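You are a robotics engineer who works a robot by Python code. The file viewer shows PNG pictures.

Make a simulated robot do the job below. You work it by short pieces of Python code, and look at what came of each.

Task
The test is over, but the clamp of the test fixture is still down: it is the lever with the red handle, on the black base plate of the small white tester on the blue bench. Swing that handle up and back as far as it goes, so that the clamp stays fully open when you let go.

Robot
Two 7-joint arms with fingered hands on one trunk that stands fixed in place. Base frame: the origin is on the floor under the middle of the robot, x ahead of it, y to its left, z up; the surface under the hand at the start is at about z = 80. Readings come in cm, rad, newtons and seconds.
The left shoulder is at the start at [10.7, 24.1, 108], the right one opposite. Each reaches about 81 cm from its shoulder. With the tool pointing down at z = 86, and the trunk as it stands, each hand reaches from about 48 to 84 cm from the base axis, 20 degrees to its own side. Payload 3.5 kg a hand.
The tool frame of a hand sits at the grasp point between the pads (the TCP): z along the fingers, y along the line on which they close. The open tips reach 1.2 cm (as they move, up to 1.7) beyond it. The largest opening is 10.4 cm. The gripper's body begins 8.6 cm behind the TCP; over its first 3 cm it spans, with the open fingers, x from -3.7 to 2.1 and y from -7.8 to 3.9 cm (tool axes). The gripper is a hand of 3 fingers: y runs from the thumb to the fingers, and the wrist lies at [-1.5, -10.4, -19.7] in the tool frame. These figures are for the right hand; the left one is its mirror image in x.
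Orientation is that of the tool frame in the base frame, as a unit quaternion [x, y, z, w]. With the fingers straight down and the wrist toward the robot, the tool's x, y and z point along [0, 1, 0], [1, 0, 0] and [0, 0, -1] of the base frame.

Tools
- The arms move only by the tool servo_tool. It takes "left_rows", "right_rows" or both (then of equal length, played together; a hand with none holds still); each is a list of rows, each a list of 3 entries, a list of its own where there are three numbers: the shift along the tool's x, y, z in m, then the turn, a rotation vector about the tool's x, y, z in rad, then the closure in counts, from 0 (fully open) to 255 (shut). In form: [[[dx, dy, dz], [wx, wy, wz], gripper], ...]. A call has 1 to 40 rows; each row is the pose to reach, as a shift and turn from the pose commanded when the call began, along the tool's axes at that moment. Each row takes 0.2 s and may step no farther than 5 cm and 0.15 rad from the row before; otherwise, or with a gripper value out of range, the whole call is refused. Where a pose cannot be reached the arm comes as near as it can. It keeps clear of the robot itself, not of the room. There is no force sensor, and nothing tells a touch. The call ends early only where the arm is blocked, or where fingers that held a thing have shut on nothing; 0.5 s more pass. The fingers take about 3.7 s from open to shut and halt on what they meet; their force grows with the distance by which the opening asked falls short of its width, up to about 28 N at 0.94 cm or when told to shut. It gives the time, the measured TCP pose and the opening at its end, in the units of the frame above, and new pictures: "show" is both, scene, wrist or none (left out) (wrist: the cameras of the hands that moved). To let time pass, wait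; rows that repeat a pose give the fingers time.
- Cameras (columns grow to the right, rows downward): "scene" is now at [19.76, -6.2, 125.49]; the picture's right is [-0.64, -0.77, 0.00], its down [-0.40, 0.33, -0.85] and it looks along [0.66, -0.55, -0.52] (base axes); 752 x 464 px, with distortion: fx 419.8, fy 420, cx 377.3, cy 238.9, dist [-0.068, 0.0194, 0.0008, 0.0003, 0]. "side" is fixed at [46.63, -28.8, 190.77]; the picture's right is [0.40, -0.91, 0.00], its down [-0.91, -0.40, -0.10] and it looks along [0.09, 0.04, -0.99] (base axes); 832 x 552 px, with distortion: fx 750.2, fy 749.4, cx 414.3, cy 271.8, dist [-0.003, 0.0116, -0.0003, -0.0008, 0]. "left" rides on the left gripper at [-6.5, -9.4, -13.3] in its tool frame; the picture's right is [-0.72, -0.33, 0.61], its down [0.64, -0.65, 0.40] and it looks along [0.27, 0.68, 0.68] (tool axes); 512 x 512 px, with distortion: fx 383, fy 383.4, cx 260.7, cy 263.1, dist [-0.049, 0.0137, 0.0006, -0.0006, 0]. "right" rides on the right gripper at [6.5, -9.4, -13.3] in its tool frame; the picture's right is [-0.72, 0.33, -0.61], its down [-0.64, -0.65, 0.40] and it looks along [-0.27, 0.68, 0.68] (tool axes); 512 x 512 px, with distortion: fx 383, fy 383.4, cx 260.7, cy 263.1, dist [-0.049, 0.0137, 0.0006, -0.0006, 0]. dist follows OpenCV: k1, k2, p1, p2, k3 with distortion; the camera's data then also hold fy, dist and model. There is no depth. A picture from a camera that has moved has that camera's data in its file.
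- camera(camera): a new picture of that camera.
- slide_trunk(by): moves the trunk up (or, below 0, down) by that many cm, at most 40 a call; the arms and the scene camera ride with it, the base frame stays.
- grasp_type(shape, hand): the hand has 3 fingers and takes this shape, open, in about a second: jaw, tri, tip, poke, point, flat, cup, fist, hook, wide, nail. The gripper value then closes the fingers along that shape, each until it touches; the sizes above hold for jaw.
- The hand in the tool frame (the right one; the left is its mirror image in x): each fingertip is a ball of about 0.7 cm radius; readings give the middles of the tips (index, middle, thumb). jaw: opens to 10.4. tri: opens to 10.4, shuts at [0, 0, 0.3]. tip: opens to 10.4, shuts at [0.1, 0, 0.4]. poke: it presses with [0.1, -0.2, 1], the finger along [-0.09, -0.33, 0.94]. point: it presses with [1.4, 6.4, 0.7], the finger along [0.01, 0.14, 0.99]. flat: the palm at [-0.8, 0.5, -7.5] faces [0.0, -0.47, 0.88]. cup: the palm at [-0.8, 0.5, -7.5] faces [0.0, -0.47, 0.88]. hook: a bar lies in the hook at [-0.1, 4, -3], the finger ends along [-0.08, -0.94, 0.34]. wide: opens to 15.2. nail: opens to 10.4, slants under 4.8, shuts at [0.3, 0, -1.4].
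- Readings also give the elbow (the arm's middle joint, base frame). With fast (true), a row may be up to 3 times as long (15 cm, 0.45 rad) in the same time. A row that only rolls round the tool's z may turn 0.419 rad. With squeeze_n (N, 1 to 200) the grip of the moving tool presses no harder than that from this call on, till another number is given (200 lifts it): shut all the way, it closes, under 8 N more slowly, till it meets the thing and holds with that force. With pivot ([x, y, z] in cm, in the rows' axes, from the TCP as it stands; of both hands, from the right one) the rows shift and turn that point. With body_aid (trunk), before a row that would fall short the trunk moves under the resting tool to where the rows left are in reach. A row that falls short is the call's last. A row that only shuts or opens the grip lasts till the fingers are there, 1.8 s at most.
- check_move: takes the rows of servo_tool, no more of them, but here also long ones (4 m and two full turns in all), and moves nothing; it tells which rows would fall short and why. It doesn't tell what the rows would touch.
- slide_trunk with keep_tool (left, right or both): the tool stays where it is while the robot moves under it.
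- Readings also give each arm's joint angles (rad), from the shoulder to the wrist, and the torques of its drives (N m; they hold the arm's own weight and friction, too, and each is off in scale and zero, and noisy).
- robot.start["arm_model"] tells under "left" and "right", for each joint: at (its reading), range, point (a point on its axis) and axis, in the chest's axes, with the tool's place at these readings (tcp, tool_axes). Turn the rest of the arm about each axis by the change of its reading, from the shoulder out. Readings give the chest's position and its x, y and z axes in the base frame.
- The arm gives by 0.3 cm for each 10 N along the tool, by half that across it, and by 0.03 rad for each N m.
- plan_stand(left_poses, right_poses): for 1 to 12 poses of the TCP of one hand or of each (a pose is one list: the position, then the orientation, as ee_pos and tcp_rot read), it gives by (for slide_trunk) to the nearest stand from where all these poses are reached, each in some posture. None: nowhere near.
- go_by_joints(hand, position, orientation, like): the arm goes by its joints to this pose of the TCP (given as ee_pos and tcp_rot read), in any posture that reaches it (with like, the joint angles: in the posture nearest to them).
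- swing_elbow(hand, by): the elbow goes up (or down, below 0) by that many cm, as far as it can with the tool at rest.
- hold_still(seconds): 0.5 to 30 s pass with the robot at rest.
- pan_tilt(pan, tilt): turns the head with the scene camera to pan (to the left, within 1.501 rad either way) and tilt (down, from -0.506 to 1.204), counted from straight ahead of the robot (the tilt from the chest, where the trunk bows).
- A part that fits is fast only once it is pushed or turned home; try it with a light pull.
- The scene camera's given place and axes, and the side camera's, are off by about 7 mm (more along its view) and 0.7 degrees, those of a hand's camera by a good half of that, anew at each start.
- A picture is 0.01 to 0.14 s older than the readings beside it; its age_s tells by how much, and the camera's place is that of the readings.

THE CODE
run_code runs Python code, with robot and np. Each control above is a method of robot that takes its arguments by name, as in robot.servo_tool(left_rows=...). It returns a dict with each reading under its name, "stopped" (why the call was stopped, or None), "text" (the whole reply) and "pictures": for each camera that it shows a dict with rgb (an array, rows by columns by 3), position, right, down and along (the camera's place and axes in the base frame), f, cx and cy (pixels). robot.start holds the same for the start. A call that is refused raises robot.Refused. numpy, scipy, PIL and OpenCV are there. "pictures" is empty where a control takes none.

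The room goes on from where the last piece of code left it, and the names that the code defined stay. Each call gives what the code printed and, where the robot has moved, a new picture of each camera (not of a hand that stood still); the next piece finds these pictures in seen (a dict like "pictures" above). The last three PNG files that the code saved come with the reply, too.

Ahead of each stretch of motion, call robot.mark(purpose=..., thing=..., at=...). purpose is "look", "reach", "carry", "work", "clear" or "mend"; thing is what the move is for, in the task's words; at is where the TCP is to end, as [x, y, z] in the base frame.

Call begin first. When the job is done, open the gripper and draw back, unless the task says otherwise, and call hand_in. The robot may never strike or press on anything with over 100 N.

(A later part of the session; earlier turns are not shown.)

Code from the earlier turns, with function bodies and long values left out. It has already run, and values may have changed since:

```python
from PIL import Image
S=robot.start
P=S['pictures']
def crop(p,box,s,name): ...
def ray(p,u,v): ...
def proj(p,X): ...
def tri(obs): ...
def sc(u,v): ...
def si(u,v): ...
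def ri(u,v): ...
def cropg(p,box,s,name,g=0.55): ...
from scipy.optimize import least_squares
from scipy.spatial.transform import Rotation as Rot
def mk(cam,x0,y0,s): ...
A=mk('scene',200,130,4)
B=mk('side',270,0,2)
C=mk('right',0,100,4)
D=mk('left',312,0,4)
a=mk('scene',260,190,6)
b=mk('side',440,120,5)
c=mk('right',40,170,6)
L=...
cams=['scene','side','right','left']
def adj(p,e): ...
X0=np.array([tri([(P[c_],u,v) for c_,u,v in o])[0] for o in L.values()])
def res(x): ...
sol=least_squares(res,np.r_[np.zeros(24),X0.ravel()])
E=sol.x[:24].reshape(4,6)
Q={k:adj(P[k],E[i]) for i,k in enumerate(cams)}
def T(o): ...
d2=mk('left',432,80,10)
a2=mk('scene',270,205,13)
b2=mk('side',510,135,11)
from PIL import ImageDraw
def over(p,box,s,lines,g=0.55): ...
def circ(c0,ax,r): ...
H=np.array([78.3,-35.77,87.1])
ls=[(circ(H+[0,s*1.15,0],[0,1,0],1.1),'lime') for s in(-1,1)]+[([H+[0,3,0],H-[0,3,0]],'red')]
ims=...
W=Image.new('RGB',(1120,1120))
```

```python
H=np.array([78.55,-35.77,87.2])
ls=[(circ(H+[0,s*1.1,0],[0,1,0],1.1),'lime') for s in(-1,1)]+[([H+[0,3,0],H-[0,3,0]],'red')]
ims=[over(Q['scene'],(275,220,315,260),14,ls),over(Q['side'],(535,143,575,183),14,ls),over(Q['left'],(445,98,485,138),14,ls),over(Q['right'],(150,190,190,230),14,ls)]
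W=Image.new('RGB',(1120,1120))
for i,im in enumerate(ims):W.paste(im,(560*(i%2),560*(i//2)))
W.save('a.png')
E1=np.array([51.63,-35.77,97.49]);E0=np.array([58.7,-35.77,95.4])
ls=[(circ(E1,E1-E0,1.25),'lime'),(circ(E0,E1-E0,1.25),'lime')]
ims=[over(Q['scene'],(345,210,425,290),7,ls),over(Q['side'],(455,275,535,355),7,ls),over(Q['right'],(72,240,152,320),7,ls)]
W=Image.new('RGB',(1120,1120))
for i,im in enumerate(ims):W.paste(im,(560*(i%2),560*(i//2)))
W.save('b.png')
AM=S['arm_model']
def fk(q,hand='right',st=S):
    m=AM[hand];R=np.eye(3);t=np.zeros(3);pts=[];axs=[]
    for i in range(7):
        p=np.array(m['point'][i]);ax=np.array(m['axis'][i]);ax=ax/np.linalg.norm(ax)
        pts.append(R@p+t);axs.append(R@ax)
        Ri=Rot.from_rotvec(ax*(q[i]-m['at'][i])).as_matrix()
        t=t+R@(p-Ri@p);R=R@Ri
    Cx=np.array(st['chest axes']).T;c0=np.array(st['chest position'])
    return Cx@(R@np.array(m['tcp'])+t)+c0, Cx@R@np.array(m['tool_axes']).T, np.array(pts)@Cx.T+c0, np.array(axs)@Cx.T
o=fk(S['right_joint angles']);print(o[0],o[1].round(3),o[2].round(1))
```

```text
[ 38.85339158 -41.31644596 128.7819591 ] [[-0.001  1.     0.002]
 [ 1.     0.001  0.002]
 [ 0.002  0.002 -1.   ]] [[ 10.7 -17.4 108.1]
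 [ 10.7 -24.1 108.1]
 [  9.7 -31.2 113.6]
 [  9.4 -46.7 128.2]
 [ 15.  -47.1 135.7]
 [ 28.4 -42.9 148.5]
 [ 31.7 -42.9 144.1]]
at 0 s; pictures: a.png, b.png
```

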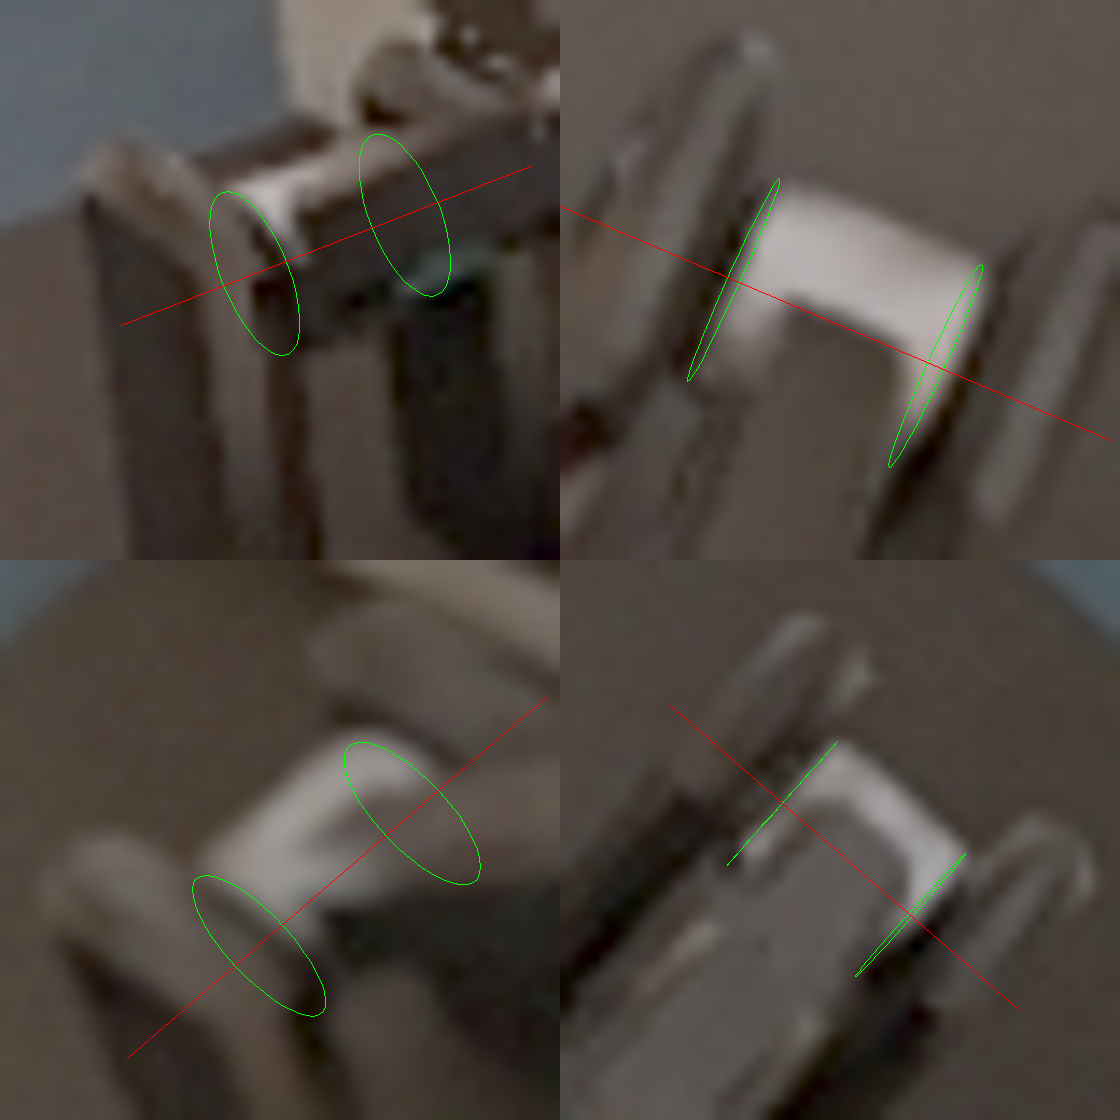

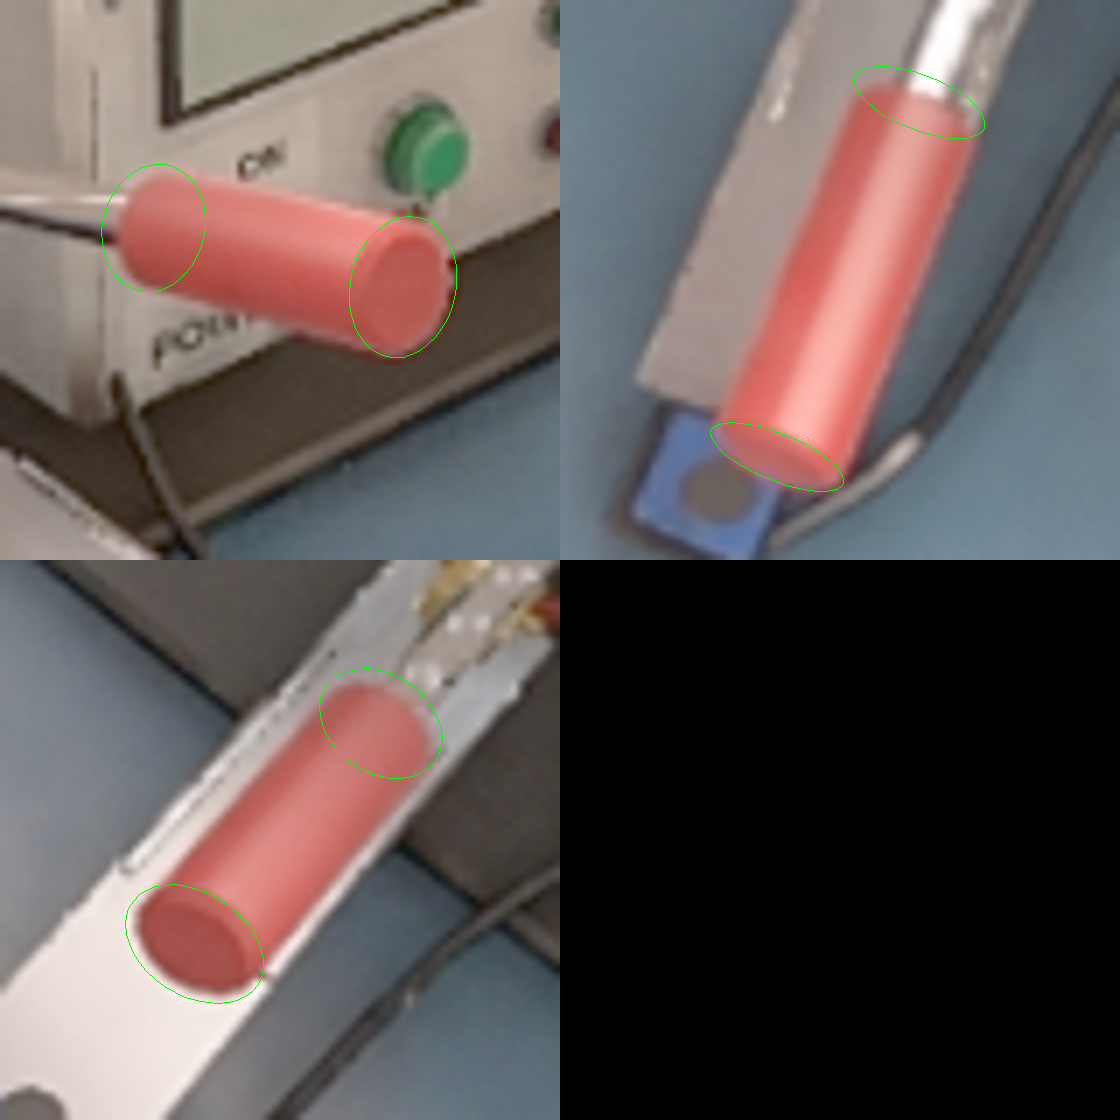

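```python
H=np.array([78.55,-35.77,87.25])
def frame(z,y):
    z=np.array(z,float);z/=np.linalg.norm(z);y=np.array(y,float);y=y-z*(y@z);y/=np.linalg.norm(y)
    return np.stack([np.cross(y,z),y,z],1)
def pose(p,R):return [float(v) for v in np.r_[p,Rot.from_matrix(R).as_quat()]]
R0=frame([np.cos(.49),0,-np.sin(.49)],[0,0,1])
for z in (70,90,110,125):
  for x in (80,85,88,91,94,97,100,105,110):
    try:
        r=robot.plan_stand(right_poses=[pose([x,-24,z],R0)])
        print(x,z,r['text'][:150].replace('\n',' | '))
    except Exception as e: print(x,z,e)
```

```text
80 70 by: -10.0
85 70 by: -10.0
88 70 by: None
91 70 by: None
94 70 by: None
97 70 by: None
100 70 by: None
105 70 by: None
110 70 by: None
80 90 by: -10.0
85 90 by: -10.0
88 90 by: -10.0
91 90 by: -10.0
94 90 by: None
97 90 by: None
100 90 by: None
105 90 by: None
110 90 by: None
80 110 by: 0.0
85 110 by: -10.0
88 110 by: -10.0
91 110 by: -10.0
94 110 by: None
97 110 by: None
100 110 by: None
105 110 by: None
110 110 by: None
80 125 by: 0.0
85 125 by: 0.0
88 125 by: None
91 125 by: None
94 125 by: None
97 125 by: None
100 125 by: None
105 125 by: None
110 125 by: None
at 0 s; pictures: scene, side
```

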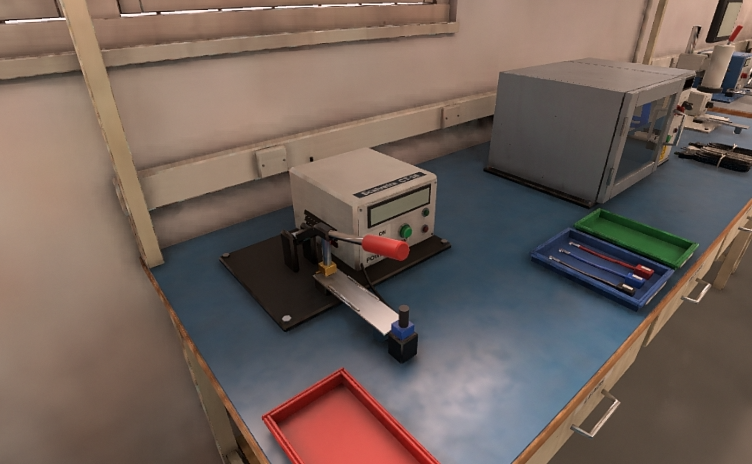

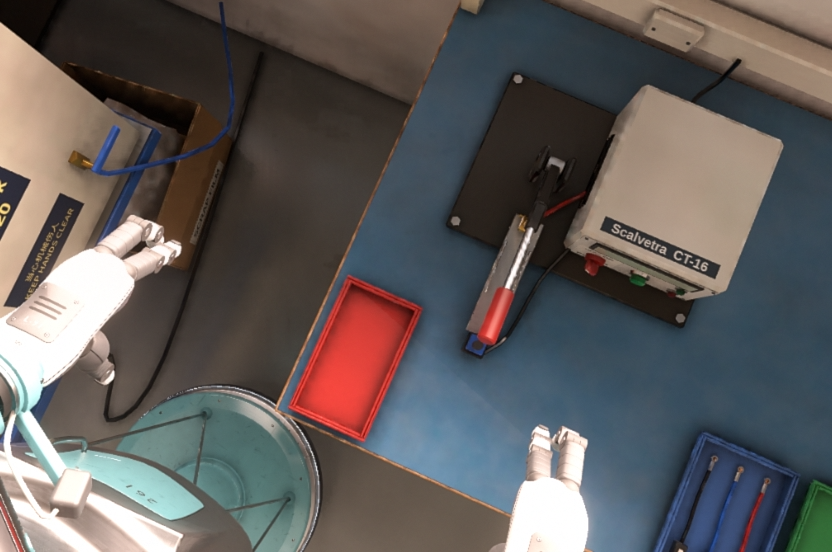

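```python
from scipy.spatial.transform import Slerp
cp=np.array(S['right_ee_pos'],float);cR=Rot.from_quat(S['right_tcp_rot']).as_matrix()
def rows(path):
    return [[list(map(float,cR.T@(p-cp)/100)),list(map(float,Rot.from_matrix(cR.T@R).as_rotvec())),int(g)] for p,R,g in path]
def RH(pitch_down): 
    t=np.radians(pitch_down);return frame([np.cos(t),0,-np.sin(t)],[0,-1,0])
def arc(p,deg): return H+Rot.from_rotvec([0,np.radians(deg),0]).apply(np.array(p)-H)
G=np.array([55.3,-35.77,96.4])
pre=np.array([50.0,-35.77,97.6])
def approach(n=22):
    sl=Slerp([0,1],Rot.from_matrix([cR,RH(0)]));out=[]
    c1=cp+[4,0,-8];c2=pre+[-5,0,4]
    for i in range(1,n+1):
        t=i/n;s=0.7*(3*t*t-2*t**3)+0.3*t
        p=(1-s)**3*cp+3*s*(1-s)**2*c1+3*s*s*(1-s)*c2+s**3*pre
        out.append((p,sl(s).as_matrix(),100*s))
    return out
ap=approach()
path=ap+[(G,RH(0),100)]+[(arc(G,d),RH(0),100) for d in range(8,113,8)]
r=robot.check_move(right_rows=rows(path));print(r['text'])
# own IK for elbow guess
def ik(q,p,R,st=S):
    q=np.array(q,float)
    for _ in range(60):
        t,Rt,pts,ax=fk(q,'right',st)
        e=np.r_[(p-t)/100,0.3*Rot.from_matrix(R@Rt.T).as_rotvec()]
        J=np.vstack([np.cross(ax,(t-pts)/100).T,0.3*ax.T])
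        q+=J.T@np.linalg.solve(J@J.T+1e-4*np.eye(6),e)
        rg=np.array(AM['right']['range']);q=np.clip(q,rg[:,0],rg[:,1])
    return q,np.linalg.norm(e),pts
q=S['right_joint angles']
for i,(p,R,g) in enumerate(path):
    q,e,pts=ik(q,p,R);print(i+1,p.round(1),q.round(2),round(e,4),pts[3].round(0),pts[5].round(0))
```

```text
right hand would fall short: row 12, 13, 14, 15, 16, 17, 18, 19, 20, 21, 22, 23, 24, 25, 26, 27, 35, 36, 37 (row 12: joint 4 at its end (1 is at the shoulder); short by 2.5 cm and 0.122 rad; no clear posture reaches the last pose from here; with body_aid the robot looks for a place from which the rows are in reach)
right fingertips at the last pose, as now bent (base frame): [[96.2, -41.7, 105.9], [96.3, -41.8, 104.2], [96.1, -30.0, 105.3]]
1 [ 39.  -41.2 128.4] [ 0.45  2.22  0.59  1.45  2.14 -1.66  0.27] 0.0 [  9. -47. 128.] [ 28. -43. 148.]
2 [ 39.3 -41.2 127.7] [ 0.48  2.18  0.58  1.5   2.12 -1.63  0.33] 0.0 [  9. -48. 127.] [ 28. -43. 147.]
3 [ 39.6 -41.1 126.8] [ 0.52  2.14  0.55  1.57  2.08 -1.58  0.42] 0.0 [  8. -49. 125.] [ 27. -43. 145.]
4 [ 40.1 -41.  125.6] [ 0.58  2.07  0.52  1.66  2.03 -1.54  0.52] 0.0 [  8. -50. 124.] [ 27. -43. 143.]
5 [ 40.6 -40.8 124.2] [ 0.66  1.99  0.48  1.77  1.96 -1.5   0.64] 0.0 [  8. -51. 121.] [ 26. -43. 141.]
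6 [ 41.1 -40.6 122.5] [ 0.75  1.89  0.42  1.88  1.86 -1.48  0.78] 0.0 [  8. -52. 119.] [ 26. -43. 138.]
7 [ 41.6 -40.3 120.7] [ 0.87  1.75  0.36  2.01  1.72 -1.51  0.94] 0.0 [  9. -54. 115.] [ 25. -43. 135.]
8 [ 42.2 -39.9 118.6] [ 1.02  1.49  0.33  2.14  1.51 -1.69  1.08] 0.0 [ 14. -54. 109.] [ 24. -42. 132.]
9 [ 42.8 -39.5 116.3] [ 1.    1.21  0.45  2.27  1.31 -1.88  1.16] 0.0 [ 19. -53. 103.] [ 24. -41. 128.]
10 [ 43.4 -39.  114. ] [ 0.88  1.06  0.57  2.4   1.16 -1.92  1.22] 0.0 [ 21. -51.  99.] [ 24. -40. 124.]
11 [ 44.  -38.5 111.7] [ 0.76  0.91  0.64  2.51  1.01 -1.91  1.26] 0.0039 [ 21. -49.  94.] [ 24. -39. 120.]
12 [ 44.6 -38.  109.4] [ 0.63  0.77  0.67  2.51  0.83 -1.86  1.29] 0.0471 [ 20. -46.  90.] [ 25. -40. 117.]
13 [ 45.3 -37.5 107.2] [ 0.49  0.61  0.66  2.51  0.63 -1.76  1.31] 0.0896 [ 19. -43.  86.] [ 27. -40. 112.]
14 [ 45.9 -37.1 105.2] [ 0.35  0.46  0.6   2.51  0.42 -1.62  1.34] 0.127 [ 16. -39.  82.] [ 29. -39. 107.]
15 [ 46.5 -36.7 103.4] [ 0.23  0.31  0.51  2.51  0.21 -1.46  1.37] 0.1488 [ 13. -34.  80.] [ 29. -37. 102.]
16 [ 47.2 -36.4 101.9] [ 0.16  0.17  0.41  2.51  0.01 -1.31  1.41] 0.1468 [ 11. -30.  78.] [ 30. -34.  99.]
17 [ 47.8 -36.1 100.6] [ 0.13  0.05  0.32  2.51 -0.15 -1.16  1.46] 0.1261 [ 10. -27.  78.] [ 30. -31.  97.]
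18 [ 48.4 -36.   99.6] [ 0.12 -0.05  0.26  2.51 -0.28 -1.04  1.51] 0.0977 [ 10. -23.  78.] [ 30. -29.  96.]
19 [ 48.9 -35.9  98.8] [ 0.12 -0.14  0.23  2.51 -0.39 -0.94  1.57] 0.0692 [ 10. -20.  78.] [ 30. -28.  96.]
20 [ 49.4 -35.8  98.2] [ 0.13 -0.22  0.21  2.51 -0.47 -0.86  1.62] 0.0442 [ 10. -18.  78.] [ 30. -26.  96.]
21 [ 49.7 -35.8  97.8] [ 0.14 -0.28  0.21  2.51 -0.53 -0.79  1.66] 0.0244 [ 10. -16.  79.] [ 31. -26.  96.]
22 [ 50.  -35.8  97.6] [ 0.14 -0.33  0.21  2.51 -0.57 -0.75  1.69] 0.0106 [ 11. -15.  79.] [ 31. -25.  96.]
23 [ 55.3 -35.8  96.4] [ 0.29 -0.34  0.24  2.33 -0.64 -0.69  1.73] 0.0 [ 15. -15.  79.] [ 36. -25.  95.]
24 [ 56.8 -35.8  99.5] [ 0.41 -0.31  0.22  2.33 -0.63 -0.8   1.67] 0.0 [ 18. -15.  80.] [ 37. -25.  98.]
25 [ 58.7 -35.8 102.5] [ 0.54 -0.29  0.22  2.29 -0.64 -0.88  1.63] 0.0 [ 22. -16.  81.] [ 39. -25. 101.]
26 [ 61.  -35.8 105.1] [ 0.67 -0.28  0.22  2.22 -0.66 -0.94  1.61] 0.0 [ 25. -16.  83.] [ 41. -25. 104.]
27 [ 63.7 -35.8 107.3] [ 0.79 -0.27  0.22  2.12 -0.69 -0.96  1.61] 0.0 [ 28. -17.  84.] [ 44. -25. 106.]
28 [ 66.6 -35.8 109.2] [ 0.9  -0.25  0.23  2.   -0.72 -0.95  1.63] 0.0 [ 31. -17.  86.] [ 47. -25. 108.]
29 [ 69.8 -35.8 110.7] [ 1.   -0.24  0.25  1.86 -0.76 -0.93  1.68] 0.0 [ 33. -18.  88.] [ 50. -25. 109.]
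30 [ 73.1 -35.8 111.6] [ 1.1  -0.22  0.26  1.69 -0.81 -0.88  1.74] 0.0 [ 35. -18.  91.] [ 53. -25. 110.]
31 [ 76.6 -35.8 112.2] [ 1.19 -0.2   0.28  1.51 -0.88 -0.82  1.84] 0.0 [ 36. -19.  93.] [ 57. -25. 111.]
32 [ 80.1 -35.8 112.2] [ 1.28 -0.18  0.3   1.29 -0.97 -0.75  1.97] 0.0 [ 38. -20.  95.] [ 60. -25. 111.]
33 [ 83.5 -35.8 111.7] [ 1.38 -0.14  0.3   1.04 -1.1  -0.68  2.16] 0.0 [ 39. -21.  98.] [ 64. -25. 110.]
34 [ 86.9 -35.8 110.8] [ 1.52 -0.07  0.27  0.69 -1.31 -0.63  2.48] 0.0 [ 40. -23. 102.] [ 67. -25. 109.]
35 [ 90.1 -35.8 109.4] [ 1.76  0.04  0.28  0.09 -1.81 -0.62  3.  ] 0.0415 [ 41. -24. 104.] [ 68. -28. 107.]
36 [ 93.1 -35.8 107.6] [ 1.79  0.04 -0.15  0.03 -1.49 -0.57  3.  ] 0.062 [ 41. -26. 106.] [ 69. -27. 105.]
37 [ 95.7 -35.8 105.4] [ 0.73 -0.4  -2.57  0.03 -2.86  0.77  3.  ] 0.7961 [ 32. -10.  91.] [53. -1. 76.]
at 0 s; pictures: scene, side
```

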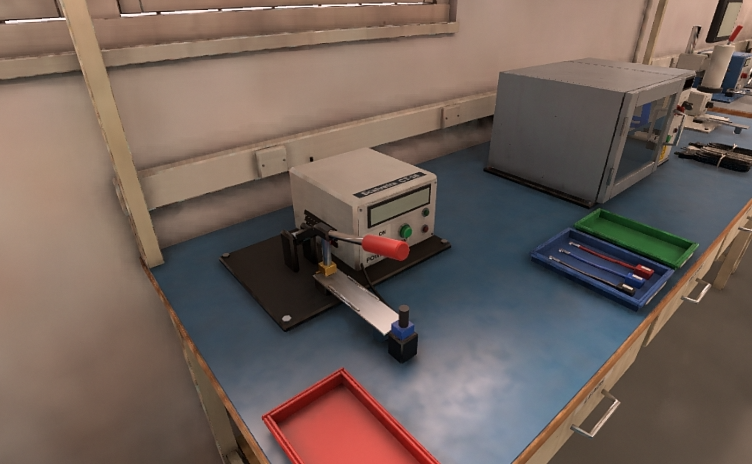

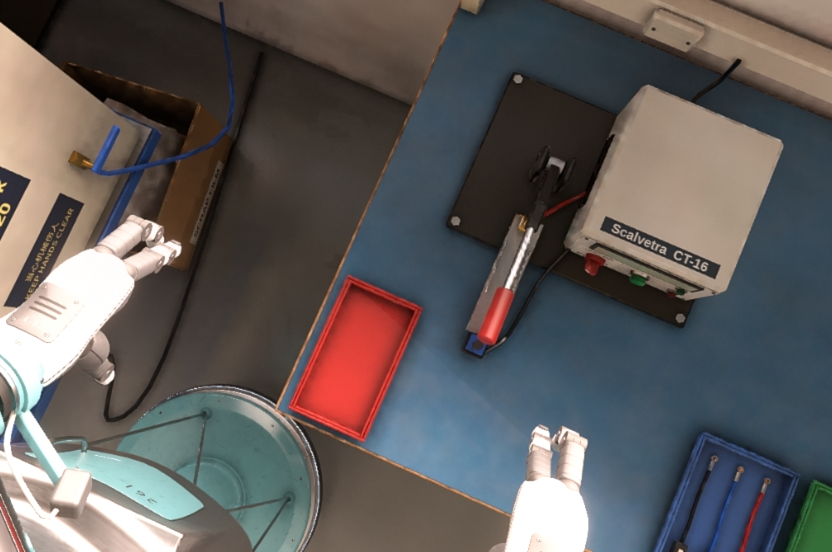

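```python
def approach(goal,Rg,n=22,d1=(10,0,-2),d2=(1,0,12),g=100):
    sl=Slerp([0,1],Rot.from_matrix([cR,Rg]));out=[]
    c1=cp+d1;c2=goal+d2
    for i in range(1,n+1):
        t=i/n;s=0.7*(3*t*t-2*t**3)+0.3*t
        p=(1-s)**3*cp+3*s*(1-s)**2*c1+3*s*s*(1-s)*c2+s**3*goal
        out.append((p,sl(s).as_matrix(),g*s))
    return out
for pd in (0,10,16,30,45):
    pre=G+[0.5,0,6]
    ap=approach(pre,RH(pd))
    path=ap+[(G+[0,0,3],RH(pd),100),(G,RH(pd),100)]+[(arc(G,d),RH(pd*(1-d/88)),100) for d in range(8,97,8)]
    r=robot.check_move(right_rows=rows(path));print(pd,r['text'])
    if pd in(0,16):
        q=S['right_joint angles']
        for i,(p,R,g) in enumerate(path):
            q,e,pts=ik(q,p,R)
            if i%2:print(i+1,p.round(1),q.round(2),round(e,4),pts[3].round(0),pts[5].round(0))
print(r.keys())
```

```text
0 right hand would fall short: row 19, 20, 21, 22, 23, 24, 25, 26, 27, 28, 29, 30, 31, 32, 33, 34, 35, 36 (row 19: joint 1, 4, 7 at its end (1 is at the shoulder); short by 1.6 cm and 0.087 rad; the last pose is in reach with the trunk moved by -5.0 cm; with body_aid the robot looks for a place from which the rows are in reach)
right fingertips at the last pose, as now bent (base frame): [[90.5, -41.7, 109.9], [90.6, -41.8, 108.2], [90.4, -30.0, 109.3]]
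2 [ 40.1 -41.2 128.5] [ 0.44  2.22  0.59  1.45  2.13 -1.62  0.31] 0.0 [  9. -47. 128.] [ 28. -43. 148.]
4 [ 42.1 -41.  127.7] [ 0.47  2.16  0.56  1.53  2.08 -1.51  0.46] 0.0 [  9. -48. 126.] [ 29. -43. 145.]
6 [ 44.7 -40.6 126.3] [ 0.52  2.08  0.5   1.67  1.97 -1.36  0.69] 0.0 [  9. -50. 124.] [ 29. -43. 142.]
8 [ 47.5 -39.9 124.1] [ 0.6   1.98  0.41  1.86  1.77 -1.2   1.01] 0.0 [  9. -51. 121.] [ 30. -42. 137.]
10 [ 50.2 -39.  121.1] [ 0.68  1.86  0.28  2.07  1.45 -1.11  1.43] 0.0 [  9. -53. 118.] [ 30. -40. 131.]
12 [ 52.5 -38.  117.5] [ 0.68  1.73  0.16  2.27  1.03 -1.13  1.9 ] 0.0 [ 11. -54. 114.] [ 31. -38. 125.]
14 [ 54.2 -37.1 113.7] [ 0.42  1.74  0.17  2.42  0.6  -1.19  2.45] 0.0 [ 12. -54. 114.] [ 32. -34. 118.]
16 [ 55.3 -36.4 109.9] [-0.04  1.89  0.33  2.48  0.27 -1.38  3.  ] 0.0 [ 16. -52. 117.] [ 34. -31. 112.]
18 [ 55.8 -36.  106.6] [-1.15  1.82  1.33  2.48  0.01 -1.66  3.  ] 0.0089 [ 21. -53. 109.] [ 35. -28. 107.]
20 [ 55.9 -35.8 104. ] [-1.15  1.93  1.27  2.44 -0.1  -1.84  3.  ] 0.0714 [ 24. -51. 109.] [ 36. -26. 106.]
22 [ 55.8 -35.8 102.4] [-1.15  2.    1.27  2.42 -0.15 -1.96  3.  ] 0.1078 [ 26. -50. 110.] [ 37. -25. 105.]
24 [ 55.3 -35.8  96.4] [-1.15  2.05  1.15  2.38 -0.26 -2.01  3.  ] 0.1603 [ 27. -50. 110.] [ 37. -25. 103.]
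26 [ 58.7 -35.8 102.5] [-1.15  2.04  1.31  2.31 -0.12 -1.89  3.  ] 0.1126 [ 27. -50. 110.] [ 39. -25. 106.]
28 [ 63.7 -35.8 107.3] [-1.15  2.11  1.44  2.13 -0.01 -1.76  3.  ] 0.0816 [ 28. -49. 111.] [ 44. -25. 110.]
30 [ 69.8 -35.8 110.7] [-1.15  2.23  1.51  1.86  0.04 -1.6   3.  ] 0.0648 [ 31. -46. 111.] [ 50. -25. 113.]
32 [ 76.6 -35.8 112.2] [-1.15  2.39  1.54  1.52  0.06 -1.42  3.  ] 0.0638 [ 34. -43. 112.] [ 56. -25. 115.]
34 [ 83.5 -35.8 111.7] [-1.15  2.57  1.54  1.08  0.06 -1.19  3.  ] 0.089 [ 37. -38. 113.] [ 63. -27. 116.]
36 [ 90.1 -35.8 109.4] [-1.15  2.57  1.55  0.89  0.05 -1.11  3.  ] 0.2754 [ 37. -38. 113.] [ 65. -41. 117.]
10 right hand would fall short: row 20, 21, 22, 23, 24, 25, 26, 27, 28, 29, 30, 31, 32, 33, 34, 35, 36 (row 20: joint 1, 7 at its end (1 is at the shoulder); short by 1.1 cm and 0.052 rad; the last pose is in reach with the trunk moved by -5.0 cm; with body_aid the robot looks for a place from which the rows are in reach)
right fingertips at the last pose, as now bent (base frame): [[90.5, -41.7, 109.9], [90.6, -41.8, 108.3], [90.4, -30.0, 109.3]]
16 right hand would fall short: row 21, 22, 23, 24, 25, 26, 27, 28, 29, 30, 31, 32, 33, 34, 35, 36 (row 21: joint 1, 7 at its end (1 is at the shoulder); short by 1.0 cm and 0.052 rad; the last pose is in reach with the trunk moved by -5.0 cm; with body_aid the robot looks for a place from which the rows are in reach)
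right fingertips at the last pose, as now bent (base frame): [[90.5, -41.7, 110.0], [90.7, -41.8, 108.3], [90.4, -30.0, 109.3]]
2 [ 40.1 -41.2 128.5] [ 0.43  2.23  0.59  1.44  2.13 -1.63  0.31] 0.0 [  9. -47. 128.] [ 29. -43. 148.]
4 [ 42.1 -41.  127.7] [ 0.45  2.19  0.56  1.51  2.08 -1.52  0.46] 0.0 [  9. -48. 127.] [ 29. -43. 146.]
6 [ 44.7 -40.6 126.3] [ 0.49  2.14  0.5   1.64  1.99 -1.38  0.68] 0.0 [  9. -49. 126.] [ 30. -42. 143.]
8 [ 47.5 -39.9 124.1] [ 0.53  2.08  0.42  1.8   1.83 -1.24  0.99] 0.0 [  9. -50. 124.] [ 31. -41. 139.]
10 [ 50.2 -39.  121.1] [ 0.57  2.04  0.32  1.99  1.59 -1.11  1.4 ] 0.0 [  9. -51. 123.] [ 32. -39. 134.]
12 [ 52.5 -38.  117.5] [ 0.53  2.02  0.23  2.18  1.26 -1.05  1.9 ] 0.0 [ 10. -51. 122.] [ 33. -36. 128.]
14 [ 54.2 -37.1 113.7] [ 0.35  2.02  0.24  2.32  0.92 -1.13  2.42] 0.0 [ 12. -51. 122.] [ 34. -33. 122.]
16 [ 55.3 -36.4 109.9] [ 0.08  2.07  0.33  2.41  0.67 -1.3   2.88] 0.0 [ 16. -50. 123.] [ 35. -30. 116.]
18 [ 55.8 -36.  106.6] [-0.5   1.94  0.82  2.44  0.47 -1.61  3.  ] 0.0002 [ 21. -51. 116.] [ 36. -28. 112.]
20 [ 55.9 -35.8 104. ] [-1.15  1.93  1.4   2.44  0.28 -1.82  3.  ] 0.0057 [ 24. -51. 110.] [ 36. -26. 109.]
22 [ 55.8 -35.8 102.4] [-1.15  1.97  1.38  2.43  0.23 -1.89  3.  ] 0.042 [ 25. -51. 110.] [ 36. -25. 108.]
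24 [ 55.3 -35.8  96.4] [-1.15  2.    1.22  2.41  0.08 -1.91  3.  ] 0.0905 [ 26. -50. 110.] [ 37. -25. 104.]
26 [ 58.7 -35.8 102.5] [-1.15  2.02  1.37  2.32  0.17 -1.84  3.  ] 0.0539 [ 26. -50. 110.] [ 39. -25. 108.]
28 [ 63.7 -35.8 107.3] [-1.15  2.11  1.47  2.12  0.21 -1.73  3.  ] 0.0297 [ 28. -49. 111.] [ 44. -25. 111.]
30 [ 69.8 -35.8 110.7] [-1.15  2.23  1.5   1.85  0.2  -1.59  3.  ] 0.0191 [ 31. -46. 111.] [ 50. -25. 113.]
32 [ 76.6 -35.8 112.2] [-1.15  2.4   1.51  1.51  0.16 -1.41  3.  ] 0.0285 [ 34. -42. 112.] [ 57. -25. 114.]
34 [ 83.5 -35.8 111.7] [-1.15  2.57  1.52  1.07  0.1  -1.18  3.  ] 0.0762 [ 37. -38. 112.] [ 63. -27. 116.]
36 [ 90.1 -35.8 109.4] [-1.15  2.57  1.58  0.84  0.01 -1.09  3.  ] 0.2721 [ 37. -38. 113.] [ 65. -41. 117.]
30 right hand would fall short: row 24, 25, 33, 34, 35, 36 (row 24: joint 1, 7 at its end (1 is at the shoulder); short by 3.2 cm and 0.0 rad; the last pose is in reach with the trunk moved by -5.0 cm; with body_aid the robot looks for a place from which the rows are in reach)
right fingertips at the last pose, as now bent (base frame): [[90.5, -41.7, 110.0], [90.7, -41.8, 108.3], [90.4, -30.0, 109.4]]
45 right hand would fall short: row 34, 35, 36 (row 34: joint 1, 2, 7 at its end (1 is at the shoulder); short by 2.1 cm and 0.052 rad; the last pose is in reach with the trunk moved by -5.0 cm; with body_aid the robot looks for a place from which the rows are in reach)
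right fingertips at the last pose, as now bent (base frame): [[90.5, -41.7, 110.0], [90.7, -41.8, 108.3], [90.4, -30.0, 109.4]]
dict_keys(['stopped', 'text', 'right hand would fall short', 'right fingertips at the last pose, as now bent (base frame)', 'pictures'])
at 0 s; pictures: scene, side
```

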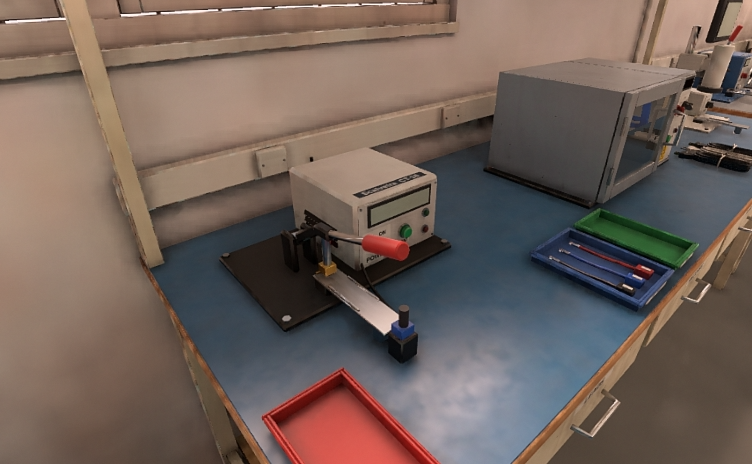

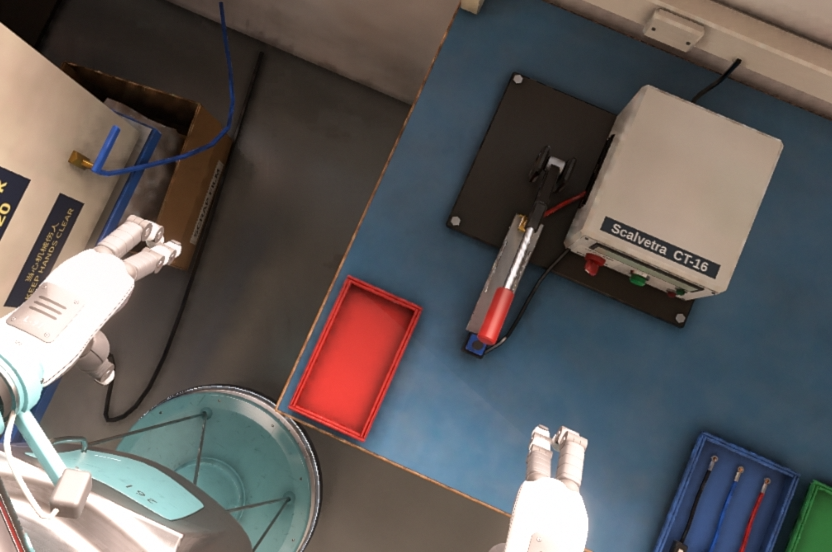

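```python
rg=np.array(AM['right']['range'])
def ik_sw(p,R,sw,q0,st=S):
    def f(q):
        t,Rt,pts,ax=fk(q,'right',st)
        u=pts[5]-pts[1];u/=np.linalg.norm(u)
        dn=np.array([0,0,-1.]);dn-=u*(dn@u);dn/=np.linalg.norm(dn);out=np.cross(dn,u)
        e=pts[3]-pts[1]
        return np.r_[(p-t)/10,Rot.from_matrix(R@Rt.T).as_rotvec(),np.arctan2(e@out,e@dn)-np.radians(sw)]
    s=least_squares(f,q0);return s.x,s.cost
for pd in (0,10):
  pre=G+[0,0,6]
  for sw in (20,35,50):
    q,cst=ik_sw(pre,RH(pd),sw,[0.3,0.5,0.5,2.3,-0.3,-1,2.2])
    print('pd',pd,'sw',sw,q.round(2),round(cst,5),fk(q)[2][3].round(0))
    for d in range(0,89,4):
        q,e,pts=ik(q,arc(G,d),RH(pd+(12-pd)*min(1,d/40)))
        if d%16==8 or d==0:print('   ',d,q.round(2),round(e,4),pts[3].round(0),pts[5].round(0))
```

```text
pd 0 sw 20 [ 0.42  0.32 -0.1   2.42 -0.67 -1.33  2.19] 0.0 [ 18. -33.  80.]
    0 [ 0.25  0.3  -0.11  2.33 -0.8  -1.16  2.37] 0.0 [ 14. -33.  79.] [ 36. -25.  95.]
    8 [ 0.4   0.31 -0.11  2.34 -0.69 -1.28  2.22] 0.0 [ 18. -33.  80.] [ 37. -25.  99.]
    24 [ 0.72  0.3  -0.13  2.23 -0.55 -1.47  2.01] 0.0 [ 26. -33.  84.] [ 41. -25. 106.]
    40 [ 1.    0.27 -0.16  1.99 -0.49 -1.53  1.91] 0.0 [ 33. -32.  89.] [ 47. -25. 112.]
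    56 [ 1.19  0.23 -0.19  1.67 -0.5  -1.41  1.96] 0.0 [ 36. -30.  93.] [ 54. -25. 114.]
    72 [ 1.37  0.18 -0.22  1.26 -0.54 -1.22  2.08] 0.0 [ 39. -29.  98.] [ 60. -25. 115.]
    88 [ 1.62  0.11 -0.28  0.64 -0.66 -0.93  2.32] 0.0 [ 41. -27. 105.] [ 67. -25. 113.]
pd 0 sw 35 [ 0.46  0.56 -0.24  2.42 -0.63 -1.48  2.39] 0.0 [ 19. -39.  83.]
    0 [ 0.3   0.55 -0.26  2.33 -0.77 -1.35  2.57] 0.0 [ 15. -39.  82.] [ 36. -25.  95.]
    8 [ 0.44  0.54 -0.25  2.34 -0.65 -1.44  2.42] 0.0 [ 19. -39.  83.] [ 37. -25.  99.]
    24 [ 0.76  0.5  -0.26  2.23 -0.48 -1.58  2.2 ] 0.0 [ 26. -38.  86.] [ 41. -25. 106.]
    40 [ 1.04  0.44 -0.3   1.99 -0.39 -1.61  2.08] 0.0 [ 32. -36.  91.] [ 47. -25. 112.]
    56 [ 1.23  0.37 -0.34  1.67 -0.39 -1.48  2.1 ] 0.0 [ 36. -34.  94.] [ 54. -25. 114.]
    72 [ 1.4   0.28 -0.38  1.26 -0.43 -1.27  2.18] 0.0 [ 39. -31.  99.] [ 60. -25. 115.]
    88 [ 1.63  0.16 -0.44  0.64 -0.53 -0.96  2.38] 0.0 [ 41. -28. 105.] [ 67. -25. 113.]
pd 0 sw 50 [ 0.56  0.78 -0.41  2.42 -0.57 -1.63  2.6 ] 0.0 [ 20. -44.  88.]
    0 [ 0.41  0.78 -0.46  2.33 -0.71 -1.52  2.76] 0.0 [ 17. -44.  86.] [ 36. -25.  95.]
    8 [ 0.54  0.76 -0.43  2.34 -0.58 -1.58  2.62] 0.0 [ 20. -44.  87.] [ 37. -25.  99.]
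    24 [ 0.84  0.68 -0.42  2.23 -0.38 -1.67  2.39] 0.0 [ 26. -42.  89.] [ 41. -25. 106.]
    40 [ 1.11  0.59 -0.45  1.99 -0.27 -1.67  2.24] 0.0 [ 32. -40.  93.] [ 47. -25. 112.]
    56 [ 1.28  0.49 -0.5   1.67 -0.28 -1.52  2.24] 0.0 [ 35. -37.  96.] [ 54. -25. 114.]
    72 [ 1.45  0.37 -0.54  1.26 -0.32 -1.31  2.29] 0.0 [ 38. -34. 100.] [ 60. -25. 115.]
    88 [ 1.66  0.2  -0.6   0.64 -0.41 -0.98  2.44] 0.0 [ 41. -28. 106.] [ 67. -25. 113.]
pd 10 sw 20 [ 0.54  0.33 -0.1   2.45 -0.55 -1.56  1.98] 0.0 [ 22. -34.  81.]
    0 [ 0.34  0.33 -0.11  2.39 -0.64 -1.37  2.14] 0.0 [ 16. -33.  80.] [ 36. -25.  98.]
    8 [ 0.48  0.32 -0.11  2.37 -0.58 -1.46  2.05] 0.0 [ 20. -33.  81.] [ 37. -25. 102.]
    24 [ 0.76  0.3  -0.13  2.23 -0.52 -1.56  1.94] 0.0 [ 27. -33.  84.] [ 41. -25. 107.]
    40 [ 1.    0.27 -0.16  1.99 -0.49 -1.54  1.92] 0.0 [ 33. -32.  89.] [ 47. -25. 112.]
    56 [ 1.19  0.23 -0.19  1.67 -0.5  -1.41  1.97] 0.0 [ 36. -30.  93.] [ 54. -25. 114.]
    72 [ 1.37  0.18 -0.23  1.26 -0.54 -1.22  2.08] 0.0 [ 39. -29.  98.] [ 60. -25. 115.]
    88 [ 1.62  0.11 -0.28  0.64 -0.66 -0.93  2.33] 0.0 [ 41. -27. 105.] [ 67. -25. 113.]
pd 10 sw 35 [ 0.59  0.56 -0.23  2.45 -0.47 -1.68  2.2 ] 0.0 [ 22. -40.  85.]
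    0 [ 0.39  0.57 -0.26  2.39 -0.58 -1.52  2.36] 0.0 [ 17. -40.  83.] [ 36. -25.  98.]
    8 [ 0.53  0.55 -0.25  2.37 -0.51 -1.59  2.27] 0.0 [ 21. -39.  84.] [ 37. -25. 102.]
    24 [ 0.81  0.51 -0.27  2.23 -0.42 -1.66  2.14] 0.0 [ 27. -38.  87.] [ 41. -25. 107.]
    40 [ 1.04  0.45 -0.31  1.99 -0.38 -1.62  2.09] 0.0 [ 32. -36.  91.] [ 47. -25. 112.]
    56 [ 1.23  0.37 -0.35  1.67 -0.38 -1.48  2.11] 0.0 [ 36. -34.  94.] [ 54. -25. 114.]
    72 [ 1.4   0.29 -0.39  1.26 -0.42 -1.27  2.19] 0.0 [ 38. -32.  99.] [ 60. -25. 115.]
    88 [ 1.64  0.16 -0.45  0.64 -0.53 -0.96  2.39] 0.0 [ 41. -28. 105.] [ 67. -25. 113.]
pd 10 sw 50 [ 0.68  0.79 -0.4   2.45 -0.36 -1.79  2.44] 0.0 [ 22. -45.  89.]
    0 [ 0.5   0.8  -0.45  2.39 -0.5  -1.66  2.59] 0.0 [ 19. -45.  88.] [ 36. -25.  98.]
    8 [ 0.63  0.77 -0.43  2.37 -0.42 -1.7   2.49] 0.0 [ 22. -44.  88.] [ 37. -25. 102.]
    24 [ 0.89  0.7  -0.43  2.23 -0.31 -1.73  2.35] 0.0 [ 27. -42.  91.] [ 41. -25. 107.]
    40 [ 1.12  0.6  -0.47  1.99 -0.26 -1.67  2.26] 0.0 [ 32. -40.  94.] [ 47. -25. 112.]
    56 [ 1.29  0.5  -0.52  1.67 -0.27 -1.53  2.25] 0.0 [ 35. -37.  97.] [ 54. -25. 114.]
    72 [ 1.45  0.38 -0.56  1.26 -0.31 -1.31  2.3 ] 0.0 [ 38. -34. 100.] [ 60. -25. 115.]
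    88 [ 1.66  0.2  -0.62  0.64 -0.4  -0.98  2.45] 0.0 [ 41. -29. 106.] [ 67. -25. 113.]
at 0 s; pictures: none, as the robot has not moved
```

```python
pre=G+[0.3,0,7]
qg,cst=ik_sw(pre,RH(0),42,[0.3,0.5,0.5,2.3,-0.3,-1,2.2]);print(qg.round(2))
q0=np.array(S['right_joint angles'])
for s in np.linspace(0,1,11):
    t,Rt,pts,ax=fk(q0+(qg-q0)*s);print(round(s,1),t.round(1),Rt[:,2].round(2),pts[3].round(0),pts[5].round(0))
```

```text
[ 0.54  0.66 -0.31  2.42 -0.58 -1.57  2.46]
0.0 [ 38.9 -41.3 128.8] [ 0.  0. -1.] [  9. -47. 128.] [ 28. -43. 148.]
0.1 [ 41.1 -48.1 122.7] [-0.02  0.03 -1.  ] [ 10. -50. 124.] [ 31. -47. 143.]
0.2 [ 43.  -53.4 116.2] [-0.01  0.04 -1.  ] [ 11. -52. 120.] [ 34. -50. 136.]
0.3 [ 45.  -56.9 109.9] [ 0.04  0.02 -1.  ] [ 12. -53. 115.] [ 36. -51. 129.]
0.4 [ 47.3 -58.5 104.3] [ 0.13 -0.03 -0.99] [ 13. -54. 111.] [ 38. -50. 123.]
0.5 [ 49.9 -58.2  99.8] [ 0.25 -0.08 -0.96] [ 14. -54. 106.] [ 39. -48. 117.]
0.6 [ 52.7 -55.9  96.7] [ 0.42 -0.12 -0.9 ] [ 15. -53. 101.] [ 40. -45. 111.]
0.7 [ 55.3 -51.9  95.5] [ 0.61 -0.12 -0.78] [ 17. -51.  96.] [ 40. -40. 107.]
0.8 [ 57.  -46.7  96.3] [ 0.8  -0.09 -0.59] [ 18. -49.  92.] [ 39. -35. 104.]
0.9 [ 57.3 -40.9  99.1] [ 0.95 -0.04 -0.32] [ 19. -46.  89.] [ 38. -30. 102.]
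1.0 [ 55.6 -35.8 103.4] [ 1. -0.  0.] [ 20. -42.  86.] [ 36. -25. 102.]
at 0 s; pictures: none, as the robot has not moved
```

```python
def segd(X,a_,b_):
    t=np.clip((X-a_)@(b_-a_)/((b_-a_)@(b_-a_)),0,1);return np.linalg.norm(X-a_-np.outer(t,b_-a_),axis=1)
box=np.array([[x,y,z] for x in(-3.7,2.4) for y in np.linspace(-7.8,7.4,7) for z in np.linspace(-13,1.2,6)])
for dz in (11,13,15):
  for pd in (0,10,20):
    pre=G+[1.5,0,dz]
    qg,cst=ik_sw(pre,RH(pd),42,[0.3,0.5,0.5,2.3,-0.3,-1,2.2])
    TT=[fk(q0+(qg-q0)*s) for s in np.linspace(0,1,41)]
    print(dz,pd,qg.round(2),'minz',min(t[0][2] for t in TT).round(1),'miny',min(t[0][1] for t in TT).round(1),'clear',min(segd(t[0]+box@t[1].T,E0,E1).min()-1.2 for t in TT).round(1))
def swiv(pts):
    u=pts[5]-pts[1];u/=np.linalg.norm(u)
    dn=np.array([0,0,-1.]);dn-=u*(dn@u);dn/=np.linalg.norm(dn);out=np.cross(dn,u);e=pts[3]-pts[1]
    return np.degrees(np.arctan2(e@out,e@dn))
def approach2(goal,Rg,n,d1,d2,k,g=100):
    sl=Slerp([0,1],Rot.from_matrix([cR,Rg]));out=[]
    c1=cp+d1;c2=goal+d2
    for i in range(1,n+1):
        t=i/n;s=0.5*(3*t*t-2*t**3)+0.5*t
        p=(1-s)**3*cp+3*s*(1-s)**2*c1+3*s*s*(1-s)*c2+s**3*goal
        out.append((p,sl(min(1,s**k)).as_matrix(),g*s))
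    return out
for d1 in [(5,0,-10),(5,-6,-12),(8,-4,-18)]:
  for d2 in [(0,0,8),(0,-3,4)]:
    for k in (1,1.4,2):
        ap=approach2(G+[0,0,5],RH(0),24,np.array(d1),np.array(d2),k)
        q=q0;mg=9;em=0
        for p,R,g in ap:
            q,e,pts=ik(q,p,R);mg=min(mg,(q-rg[:,0]).min(),(rg[:,1]-q).min());em=max(em,e)
        print(d1,d2,k,q.round(2),'margin',round(mg,2),'sw',round(swiv(pts)))
```

```text
11 0 [ 0.71  0.67 -0.32  2.4  -0.48 -1.65  2.38] minz 98.6 miny -58.2 clear -0.2
11 10 [ 0.85  0.67 -0.33  2.4  -0.32 -1.83  2.23] minz 99.2 miny -57.2 clear -0.1
11 20 [ 0.99  0.67 -0.34  2.36 -0.17 -2.01  2.11] minz 99.9 miny -56.6 clear 0.0
13 0 [ 0.79  0.67 -0.32  2.4  -0.44 -1.69  2.34] minz 100.0 miny -57.9 clear 1.0
13 10 [ 0.93  0.67 -0.33  2.39 -0.28 -1.88  2.2 ] minz 100.7 miny -57.0 clear 1.0
13 20 [ 1.07  0.67 -0.35  2.34 -0.13 -2.05  2.09] minz 101.3 miny -56.5 clear 1.2
15 0 [ 0.87  0.67 -0.33  2.4  -0.4  -1.74  2.31] minz 101.5 miny -57.7 clear 2.5
15 10 [ 1.01  0.68 -0.34  2.38 -0.24 -1.92  2.17] minz 102.1 miny -56.9 clear 2.5
15 20 [ 1.15  0.67 -0.36  2.32 -0.1  -2.08  2.07] minz 102.6 miny -56.5 clear 2.7
(5, 0, -10) (0, 0, 8) 1 [ 0.4   0.43 -0.16  2.41 -0.68 -1.37  2.31] margin 0.0 sw 27
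(5, 0, -10) (0, 0, 8) 1.4 [ 0.41  0.45 -0.17  2.41 -0.68 -1.39  2.32] margin 0.0 sw 28
(5, 0, -10) (0, 0, 8) 2 [ 0.41  0.48 -0.19  2.41 -0.67 -1.41  2.35] margin 0.0 sw 30
(5, 0, -10) (0, -3, 4) 1 [ 0.38  0.18 -0.04  2.41 -0.7  -1.2   2.1 ] margin 0.0 sw 11
(5, 0, -10) (0, -3, 4) 1.4 [ 0.38  0.21 -0.05  2.41 -0.7  -1.22  2.12] margin 0.0 sw 13
(5, 0, -10) (0, -3, 4) 2 [ 0.38  0.26 -0.08  2.41 -0.7  -1.26  2.17] margin 0.02 sw 16
(5, -6, -12) (0, 0, 8) 1 [ 0.38  0.27 -0.08  2.41 -0.7  -1.26  2.17] margin 0.0 sw 17
(5, -6, -12) (0, 0, 8) 1.4 [ 0.39  0.32 -0.11  2.41 -0.69 -1.3   2.22] margin 0.0 sw 20
(5, -6, -12) (0, 0, 8) 2 [ 0.4   0.4  -0.15  2.41 -0.68 -1.36  2.29] margin 0.01 sw 25
(5, -6, -12) (0, -3, 4) 1 [ 0.38  0.04  0.04  2.41 -0.69 -1.1   1.96] margin 0.0 sw 2
(5, -6, -12) (0, -3, 4) 1.4 [ 0.38  0.1   0.01  2.41 -0.7  -1.15  2.02] margin 0.01 sw 6
(5, -6, -12) (0, -3, 4) 2 [ 0.38  0.19 -0.04  2.41 -0.7  -1.21  2.1 ] margin 0.02 sw 12
(8, -4, -18) (0, 0, 8) 1 [ 0.38  0.25 -0.07  2.41 -0.7  -1.25  2.16] margin 0.0 sw 16
(8, -4, -18) (0, 0, 8) 1.4 [ 0.39  0.33 -0.11  2.41 -0.69 -1.31  2.22] margin 0.0 sw 21
(8, -4, -18) (0, 0, 8) 2 [ 0.4   0.43 -0.16  2.41 -0.68 -1.37  2.31] margin 0.01 sw 27
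(8, -4, -18) (0, -3, 4) 1 [ 0.38  0.03  0.04  2.41 -0.69 -1.1   1.96] margin 0.01 sw 2
(8, -4, -18) (0, -3, 4) 1.4 [ 0.38  0.11 -0.    2.41 -0.7  -1.16  2.03] margin 0.02 sw 7
(8, -4, -18) (0, -3, 4) 2 [ 0.38  0.22 -0.05  2.41 -0.7  -1.23  2.13] margin 0.02 sw 13
at 0 s; pictures: none, as the robot has not moved
```

```python
import itertools,time
def ikf(q,p,R,st=S,n=6):
    q=np.array(q,float)
    for _ in range(n):
        t,Rt,pts,ax=fk(q,'right',st)
        e=np.r_[(p-t)/100,0.3*Rot.from_matrix(R@Rt.T).as_rotvec()]
        if np.linalg.norm(e)<2e-4:break
        J=np.vstack([np.cross(ax,(t-pts)/100).T,0.3*ax.T])
        q+=J.T@np.linalg.solve(J@J.T+1e-5*np.eye(6),e)
    return q,np.linalg.norm(e),pts
out=[]
for d1,d2,k in itertools.product([(8,0,-6),(12,0,-6),(12,-5,-8),(10,-3,-12)],[(0,0,8),(2,-1,8),(2,-3,8),(3,-2,5)],(1,1.5,2.2)):
        ap=approach2(G+[0.2,0,5],RH(0),36,np.array(d1),np.array(d2),k)
        q=q0;mg=np.full(7,9.)
        for p,R,g in ap:
            q,e,pts=ikf(q,p,R);mg=np.minimum(mg,np.minimum(q-rg[:,0],rg[:,1]-q))
        out.append((round(mg.min(),3),int(mg.argmin())+1,round(swiv(pts)),d1,d2,k))
for o in sorted(out,reverse=True)[:25]:print(o)
```

```text
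(np.float64(0.06), 4, 32, (12, -5, -8), (3, -2, 5), 1.5)
(np.float64(0.06), 4, 28, (12, -5, -8), (3, -2, 5), 1)
(np.float64(0.057), 4, 40, (12, 0, -6), (3, -2, 5), 1.5)
(np.float64(0.057), 4, 37, (12, -5, -8), (3, -2, 5), 2.2)
(np.float64(0.057), 4, 28, (10, -3, -12), (3, -2, 5), 1.5)
(np.float64(0.055), 4, 45, (12, 0, -6), (3, -2, 5), 2.2)
(np.float64(0.055), 4, 38, (12, 0, -6), (3, -2, 5), 1)
(np.float64(0.055), 4, 35, (10, -3, -12), (3, -2, 5), 2.2)
(np.float64(0.053), 4, 23, (10, -3, -12), (3, -2, 5), 1)
(np.float64(0.052), 4, 37, (8, 0, -6), (3, -2, 5), 2.2)
(np.float64(0.05), 4, 33, (8, 0, -6), (3, -2, 5), 1.5)
(np.float64(0.049), 4, 33, (12, -5, -8), (2, -3, 8), 1.5)
(np.float64(0.049), 4, 30, (12, -5, -8), (2, -3, 8), 1)
(np.float64(0.048), 4, 35, (12, -5, -8), (2, -3, 8), 2.2)
(np.float64(0.046), 4, 39, (12, 0, -6), (2, -3, 8), 2.2)
(np.float64(0.046), 4, 39, (12, 0, -6), (2, -3, 8), 1.5)
(np.float64(0.046), 4, 34, (10, -3, -12), (2, -3, 8), 2.2)
(np.float64(0.046), 4, 29, (10, -3, -12), (2, -3, 8), 1.5)
(np.float64(0.044), 4, 39, (12, 0, -6), (2, -3, 8), 1)
(np.float64(0.043), 4, 42, (12, -5, -8), (2, -1, 8), 2.2)
(np.float64(0.043), 4, 38, (12, -5, -8), (2, -1, 8), 1.5)
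(np.float64(0.043), 4, 35, (8, 0, -6), (2, -3, 8), 2.2)
(np.float64(0.042), 4, 25, (10, -3, -12), (2, -3, 8), 1)
(np.float64(0.041), 4, 40, (10, -3, -12), (2, -1, 8), 2.2)
(np.float64(0.041), 4, 35, (12, -5, -8), (2, -1, 8), 1)
at 0 s; pictures: none, as the robot has not moved
```

```python
G=np.array([55.8,-35.77,96.25])
for d1,d2,k in [((12,0,-6),(3,-2,5),1.5),((12,-5,-8),(3,-2,5),2.2),((12,0,-6),(3,-2,5),1),((12,0,-6),(3,-2,6),1.5),((12,-5,-8),(3,-2,5),1),((10,-3,-12),(3,-3,4),1),((12,0,-6),(3,-1,7),2)]:
    ap=approach2(G+[0.4,0,5],RH(0),26,np.array(d1),np.array(d2),k)
    path=ap+[(G+[0,0,2.5],RH(0),100),(G,RH(0),100)]+[(arc(G,d),RH(10*min(1,d/50)),100) for d in range(8,89,8)]
    r=robot.check_move(right_rows=rows(path));print(d1,d2,k,r['text'].split('\n')[0])
    print('  max rot',max(Rot.from_matrix(a_[1].T@b_[1]).magnitude() for a_,b_ in zip(ap,ap[1:])).round(3))
```

```text
(12, 0, -6) (3, -2, 5) 1.5 right hand would fall short: row 23, 24, 25, 26, 27, 28, 29, 30, 31, 32, 33, 34, 38, 39 (row 23: joint 1, 7 at its end (1 is at the shoulder); short by 0.8 cm and 0.105 rad; another posture of the arm reaches the last pose; with body_aid the robot looks for a place from which the rows are in reach)
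Traceback (most recent call last):
  File "code15", line 7, in <module>
    print('  max rot',max(Rot.from_matrix(a_[1].T@b_[1]).magnitude() for a_,b_ in zip(ap,ap[1:])).round(3))
                      ^^^^^^^^^^^^^^^^^^^^^^^^^^^^^^^^^^^^^^^^^^^^^^^^^^^^^^^^^^^^^^^^^^^^^^^^^^^^^^^^^
AttributeError: 'float' object has no attribute 'round'
at 0 s; pictures: scene, side
```

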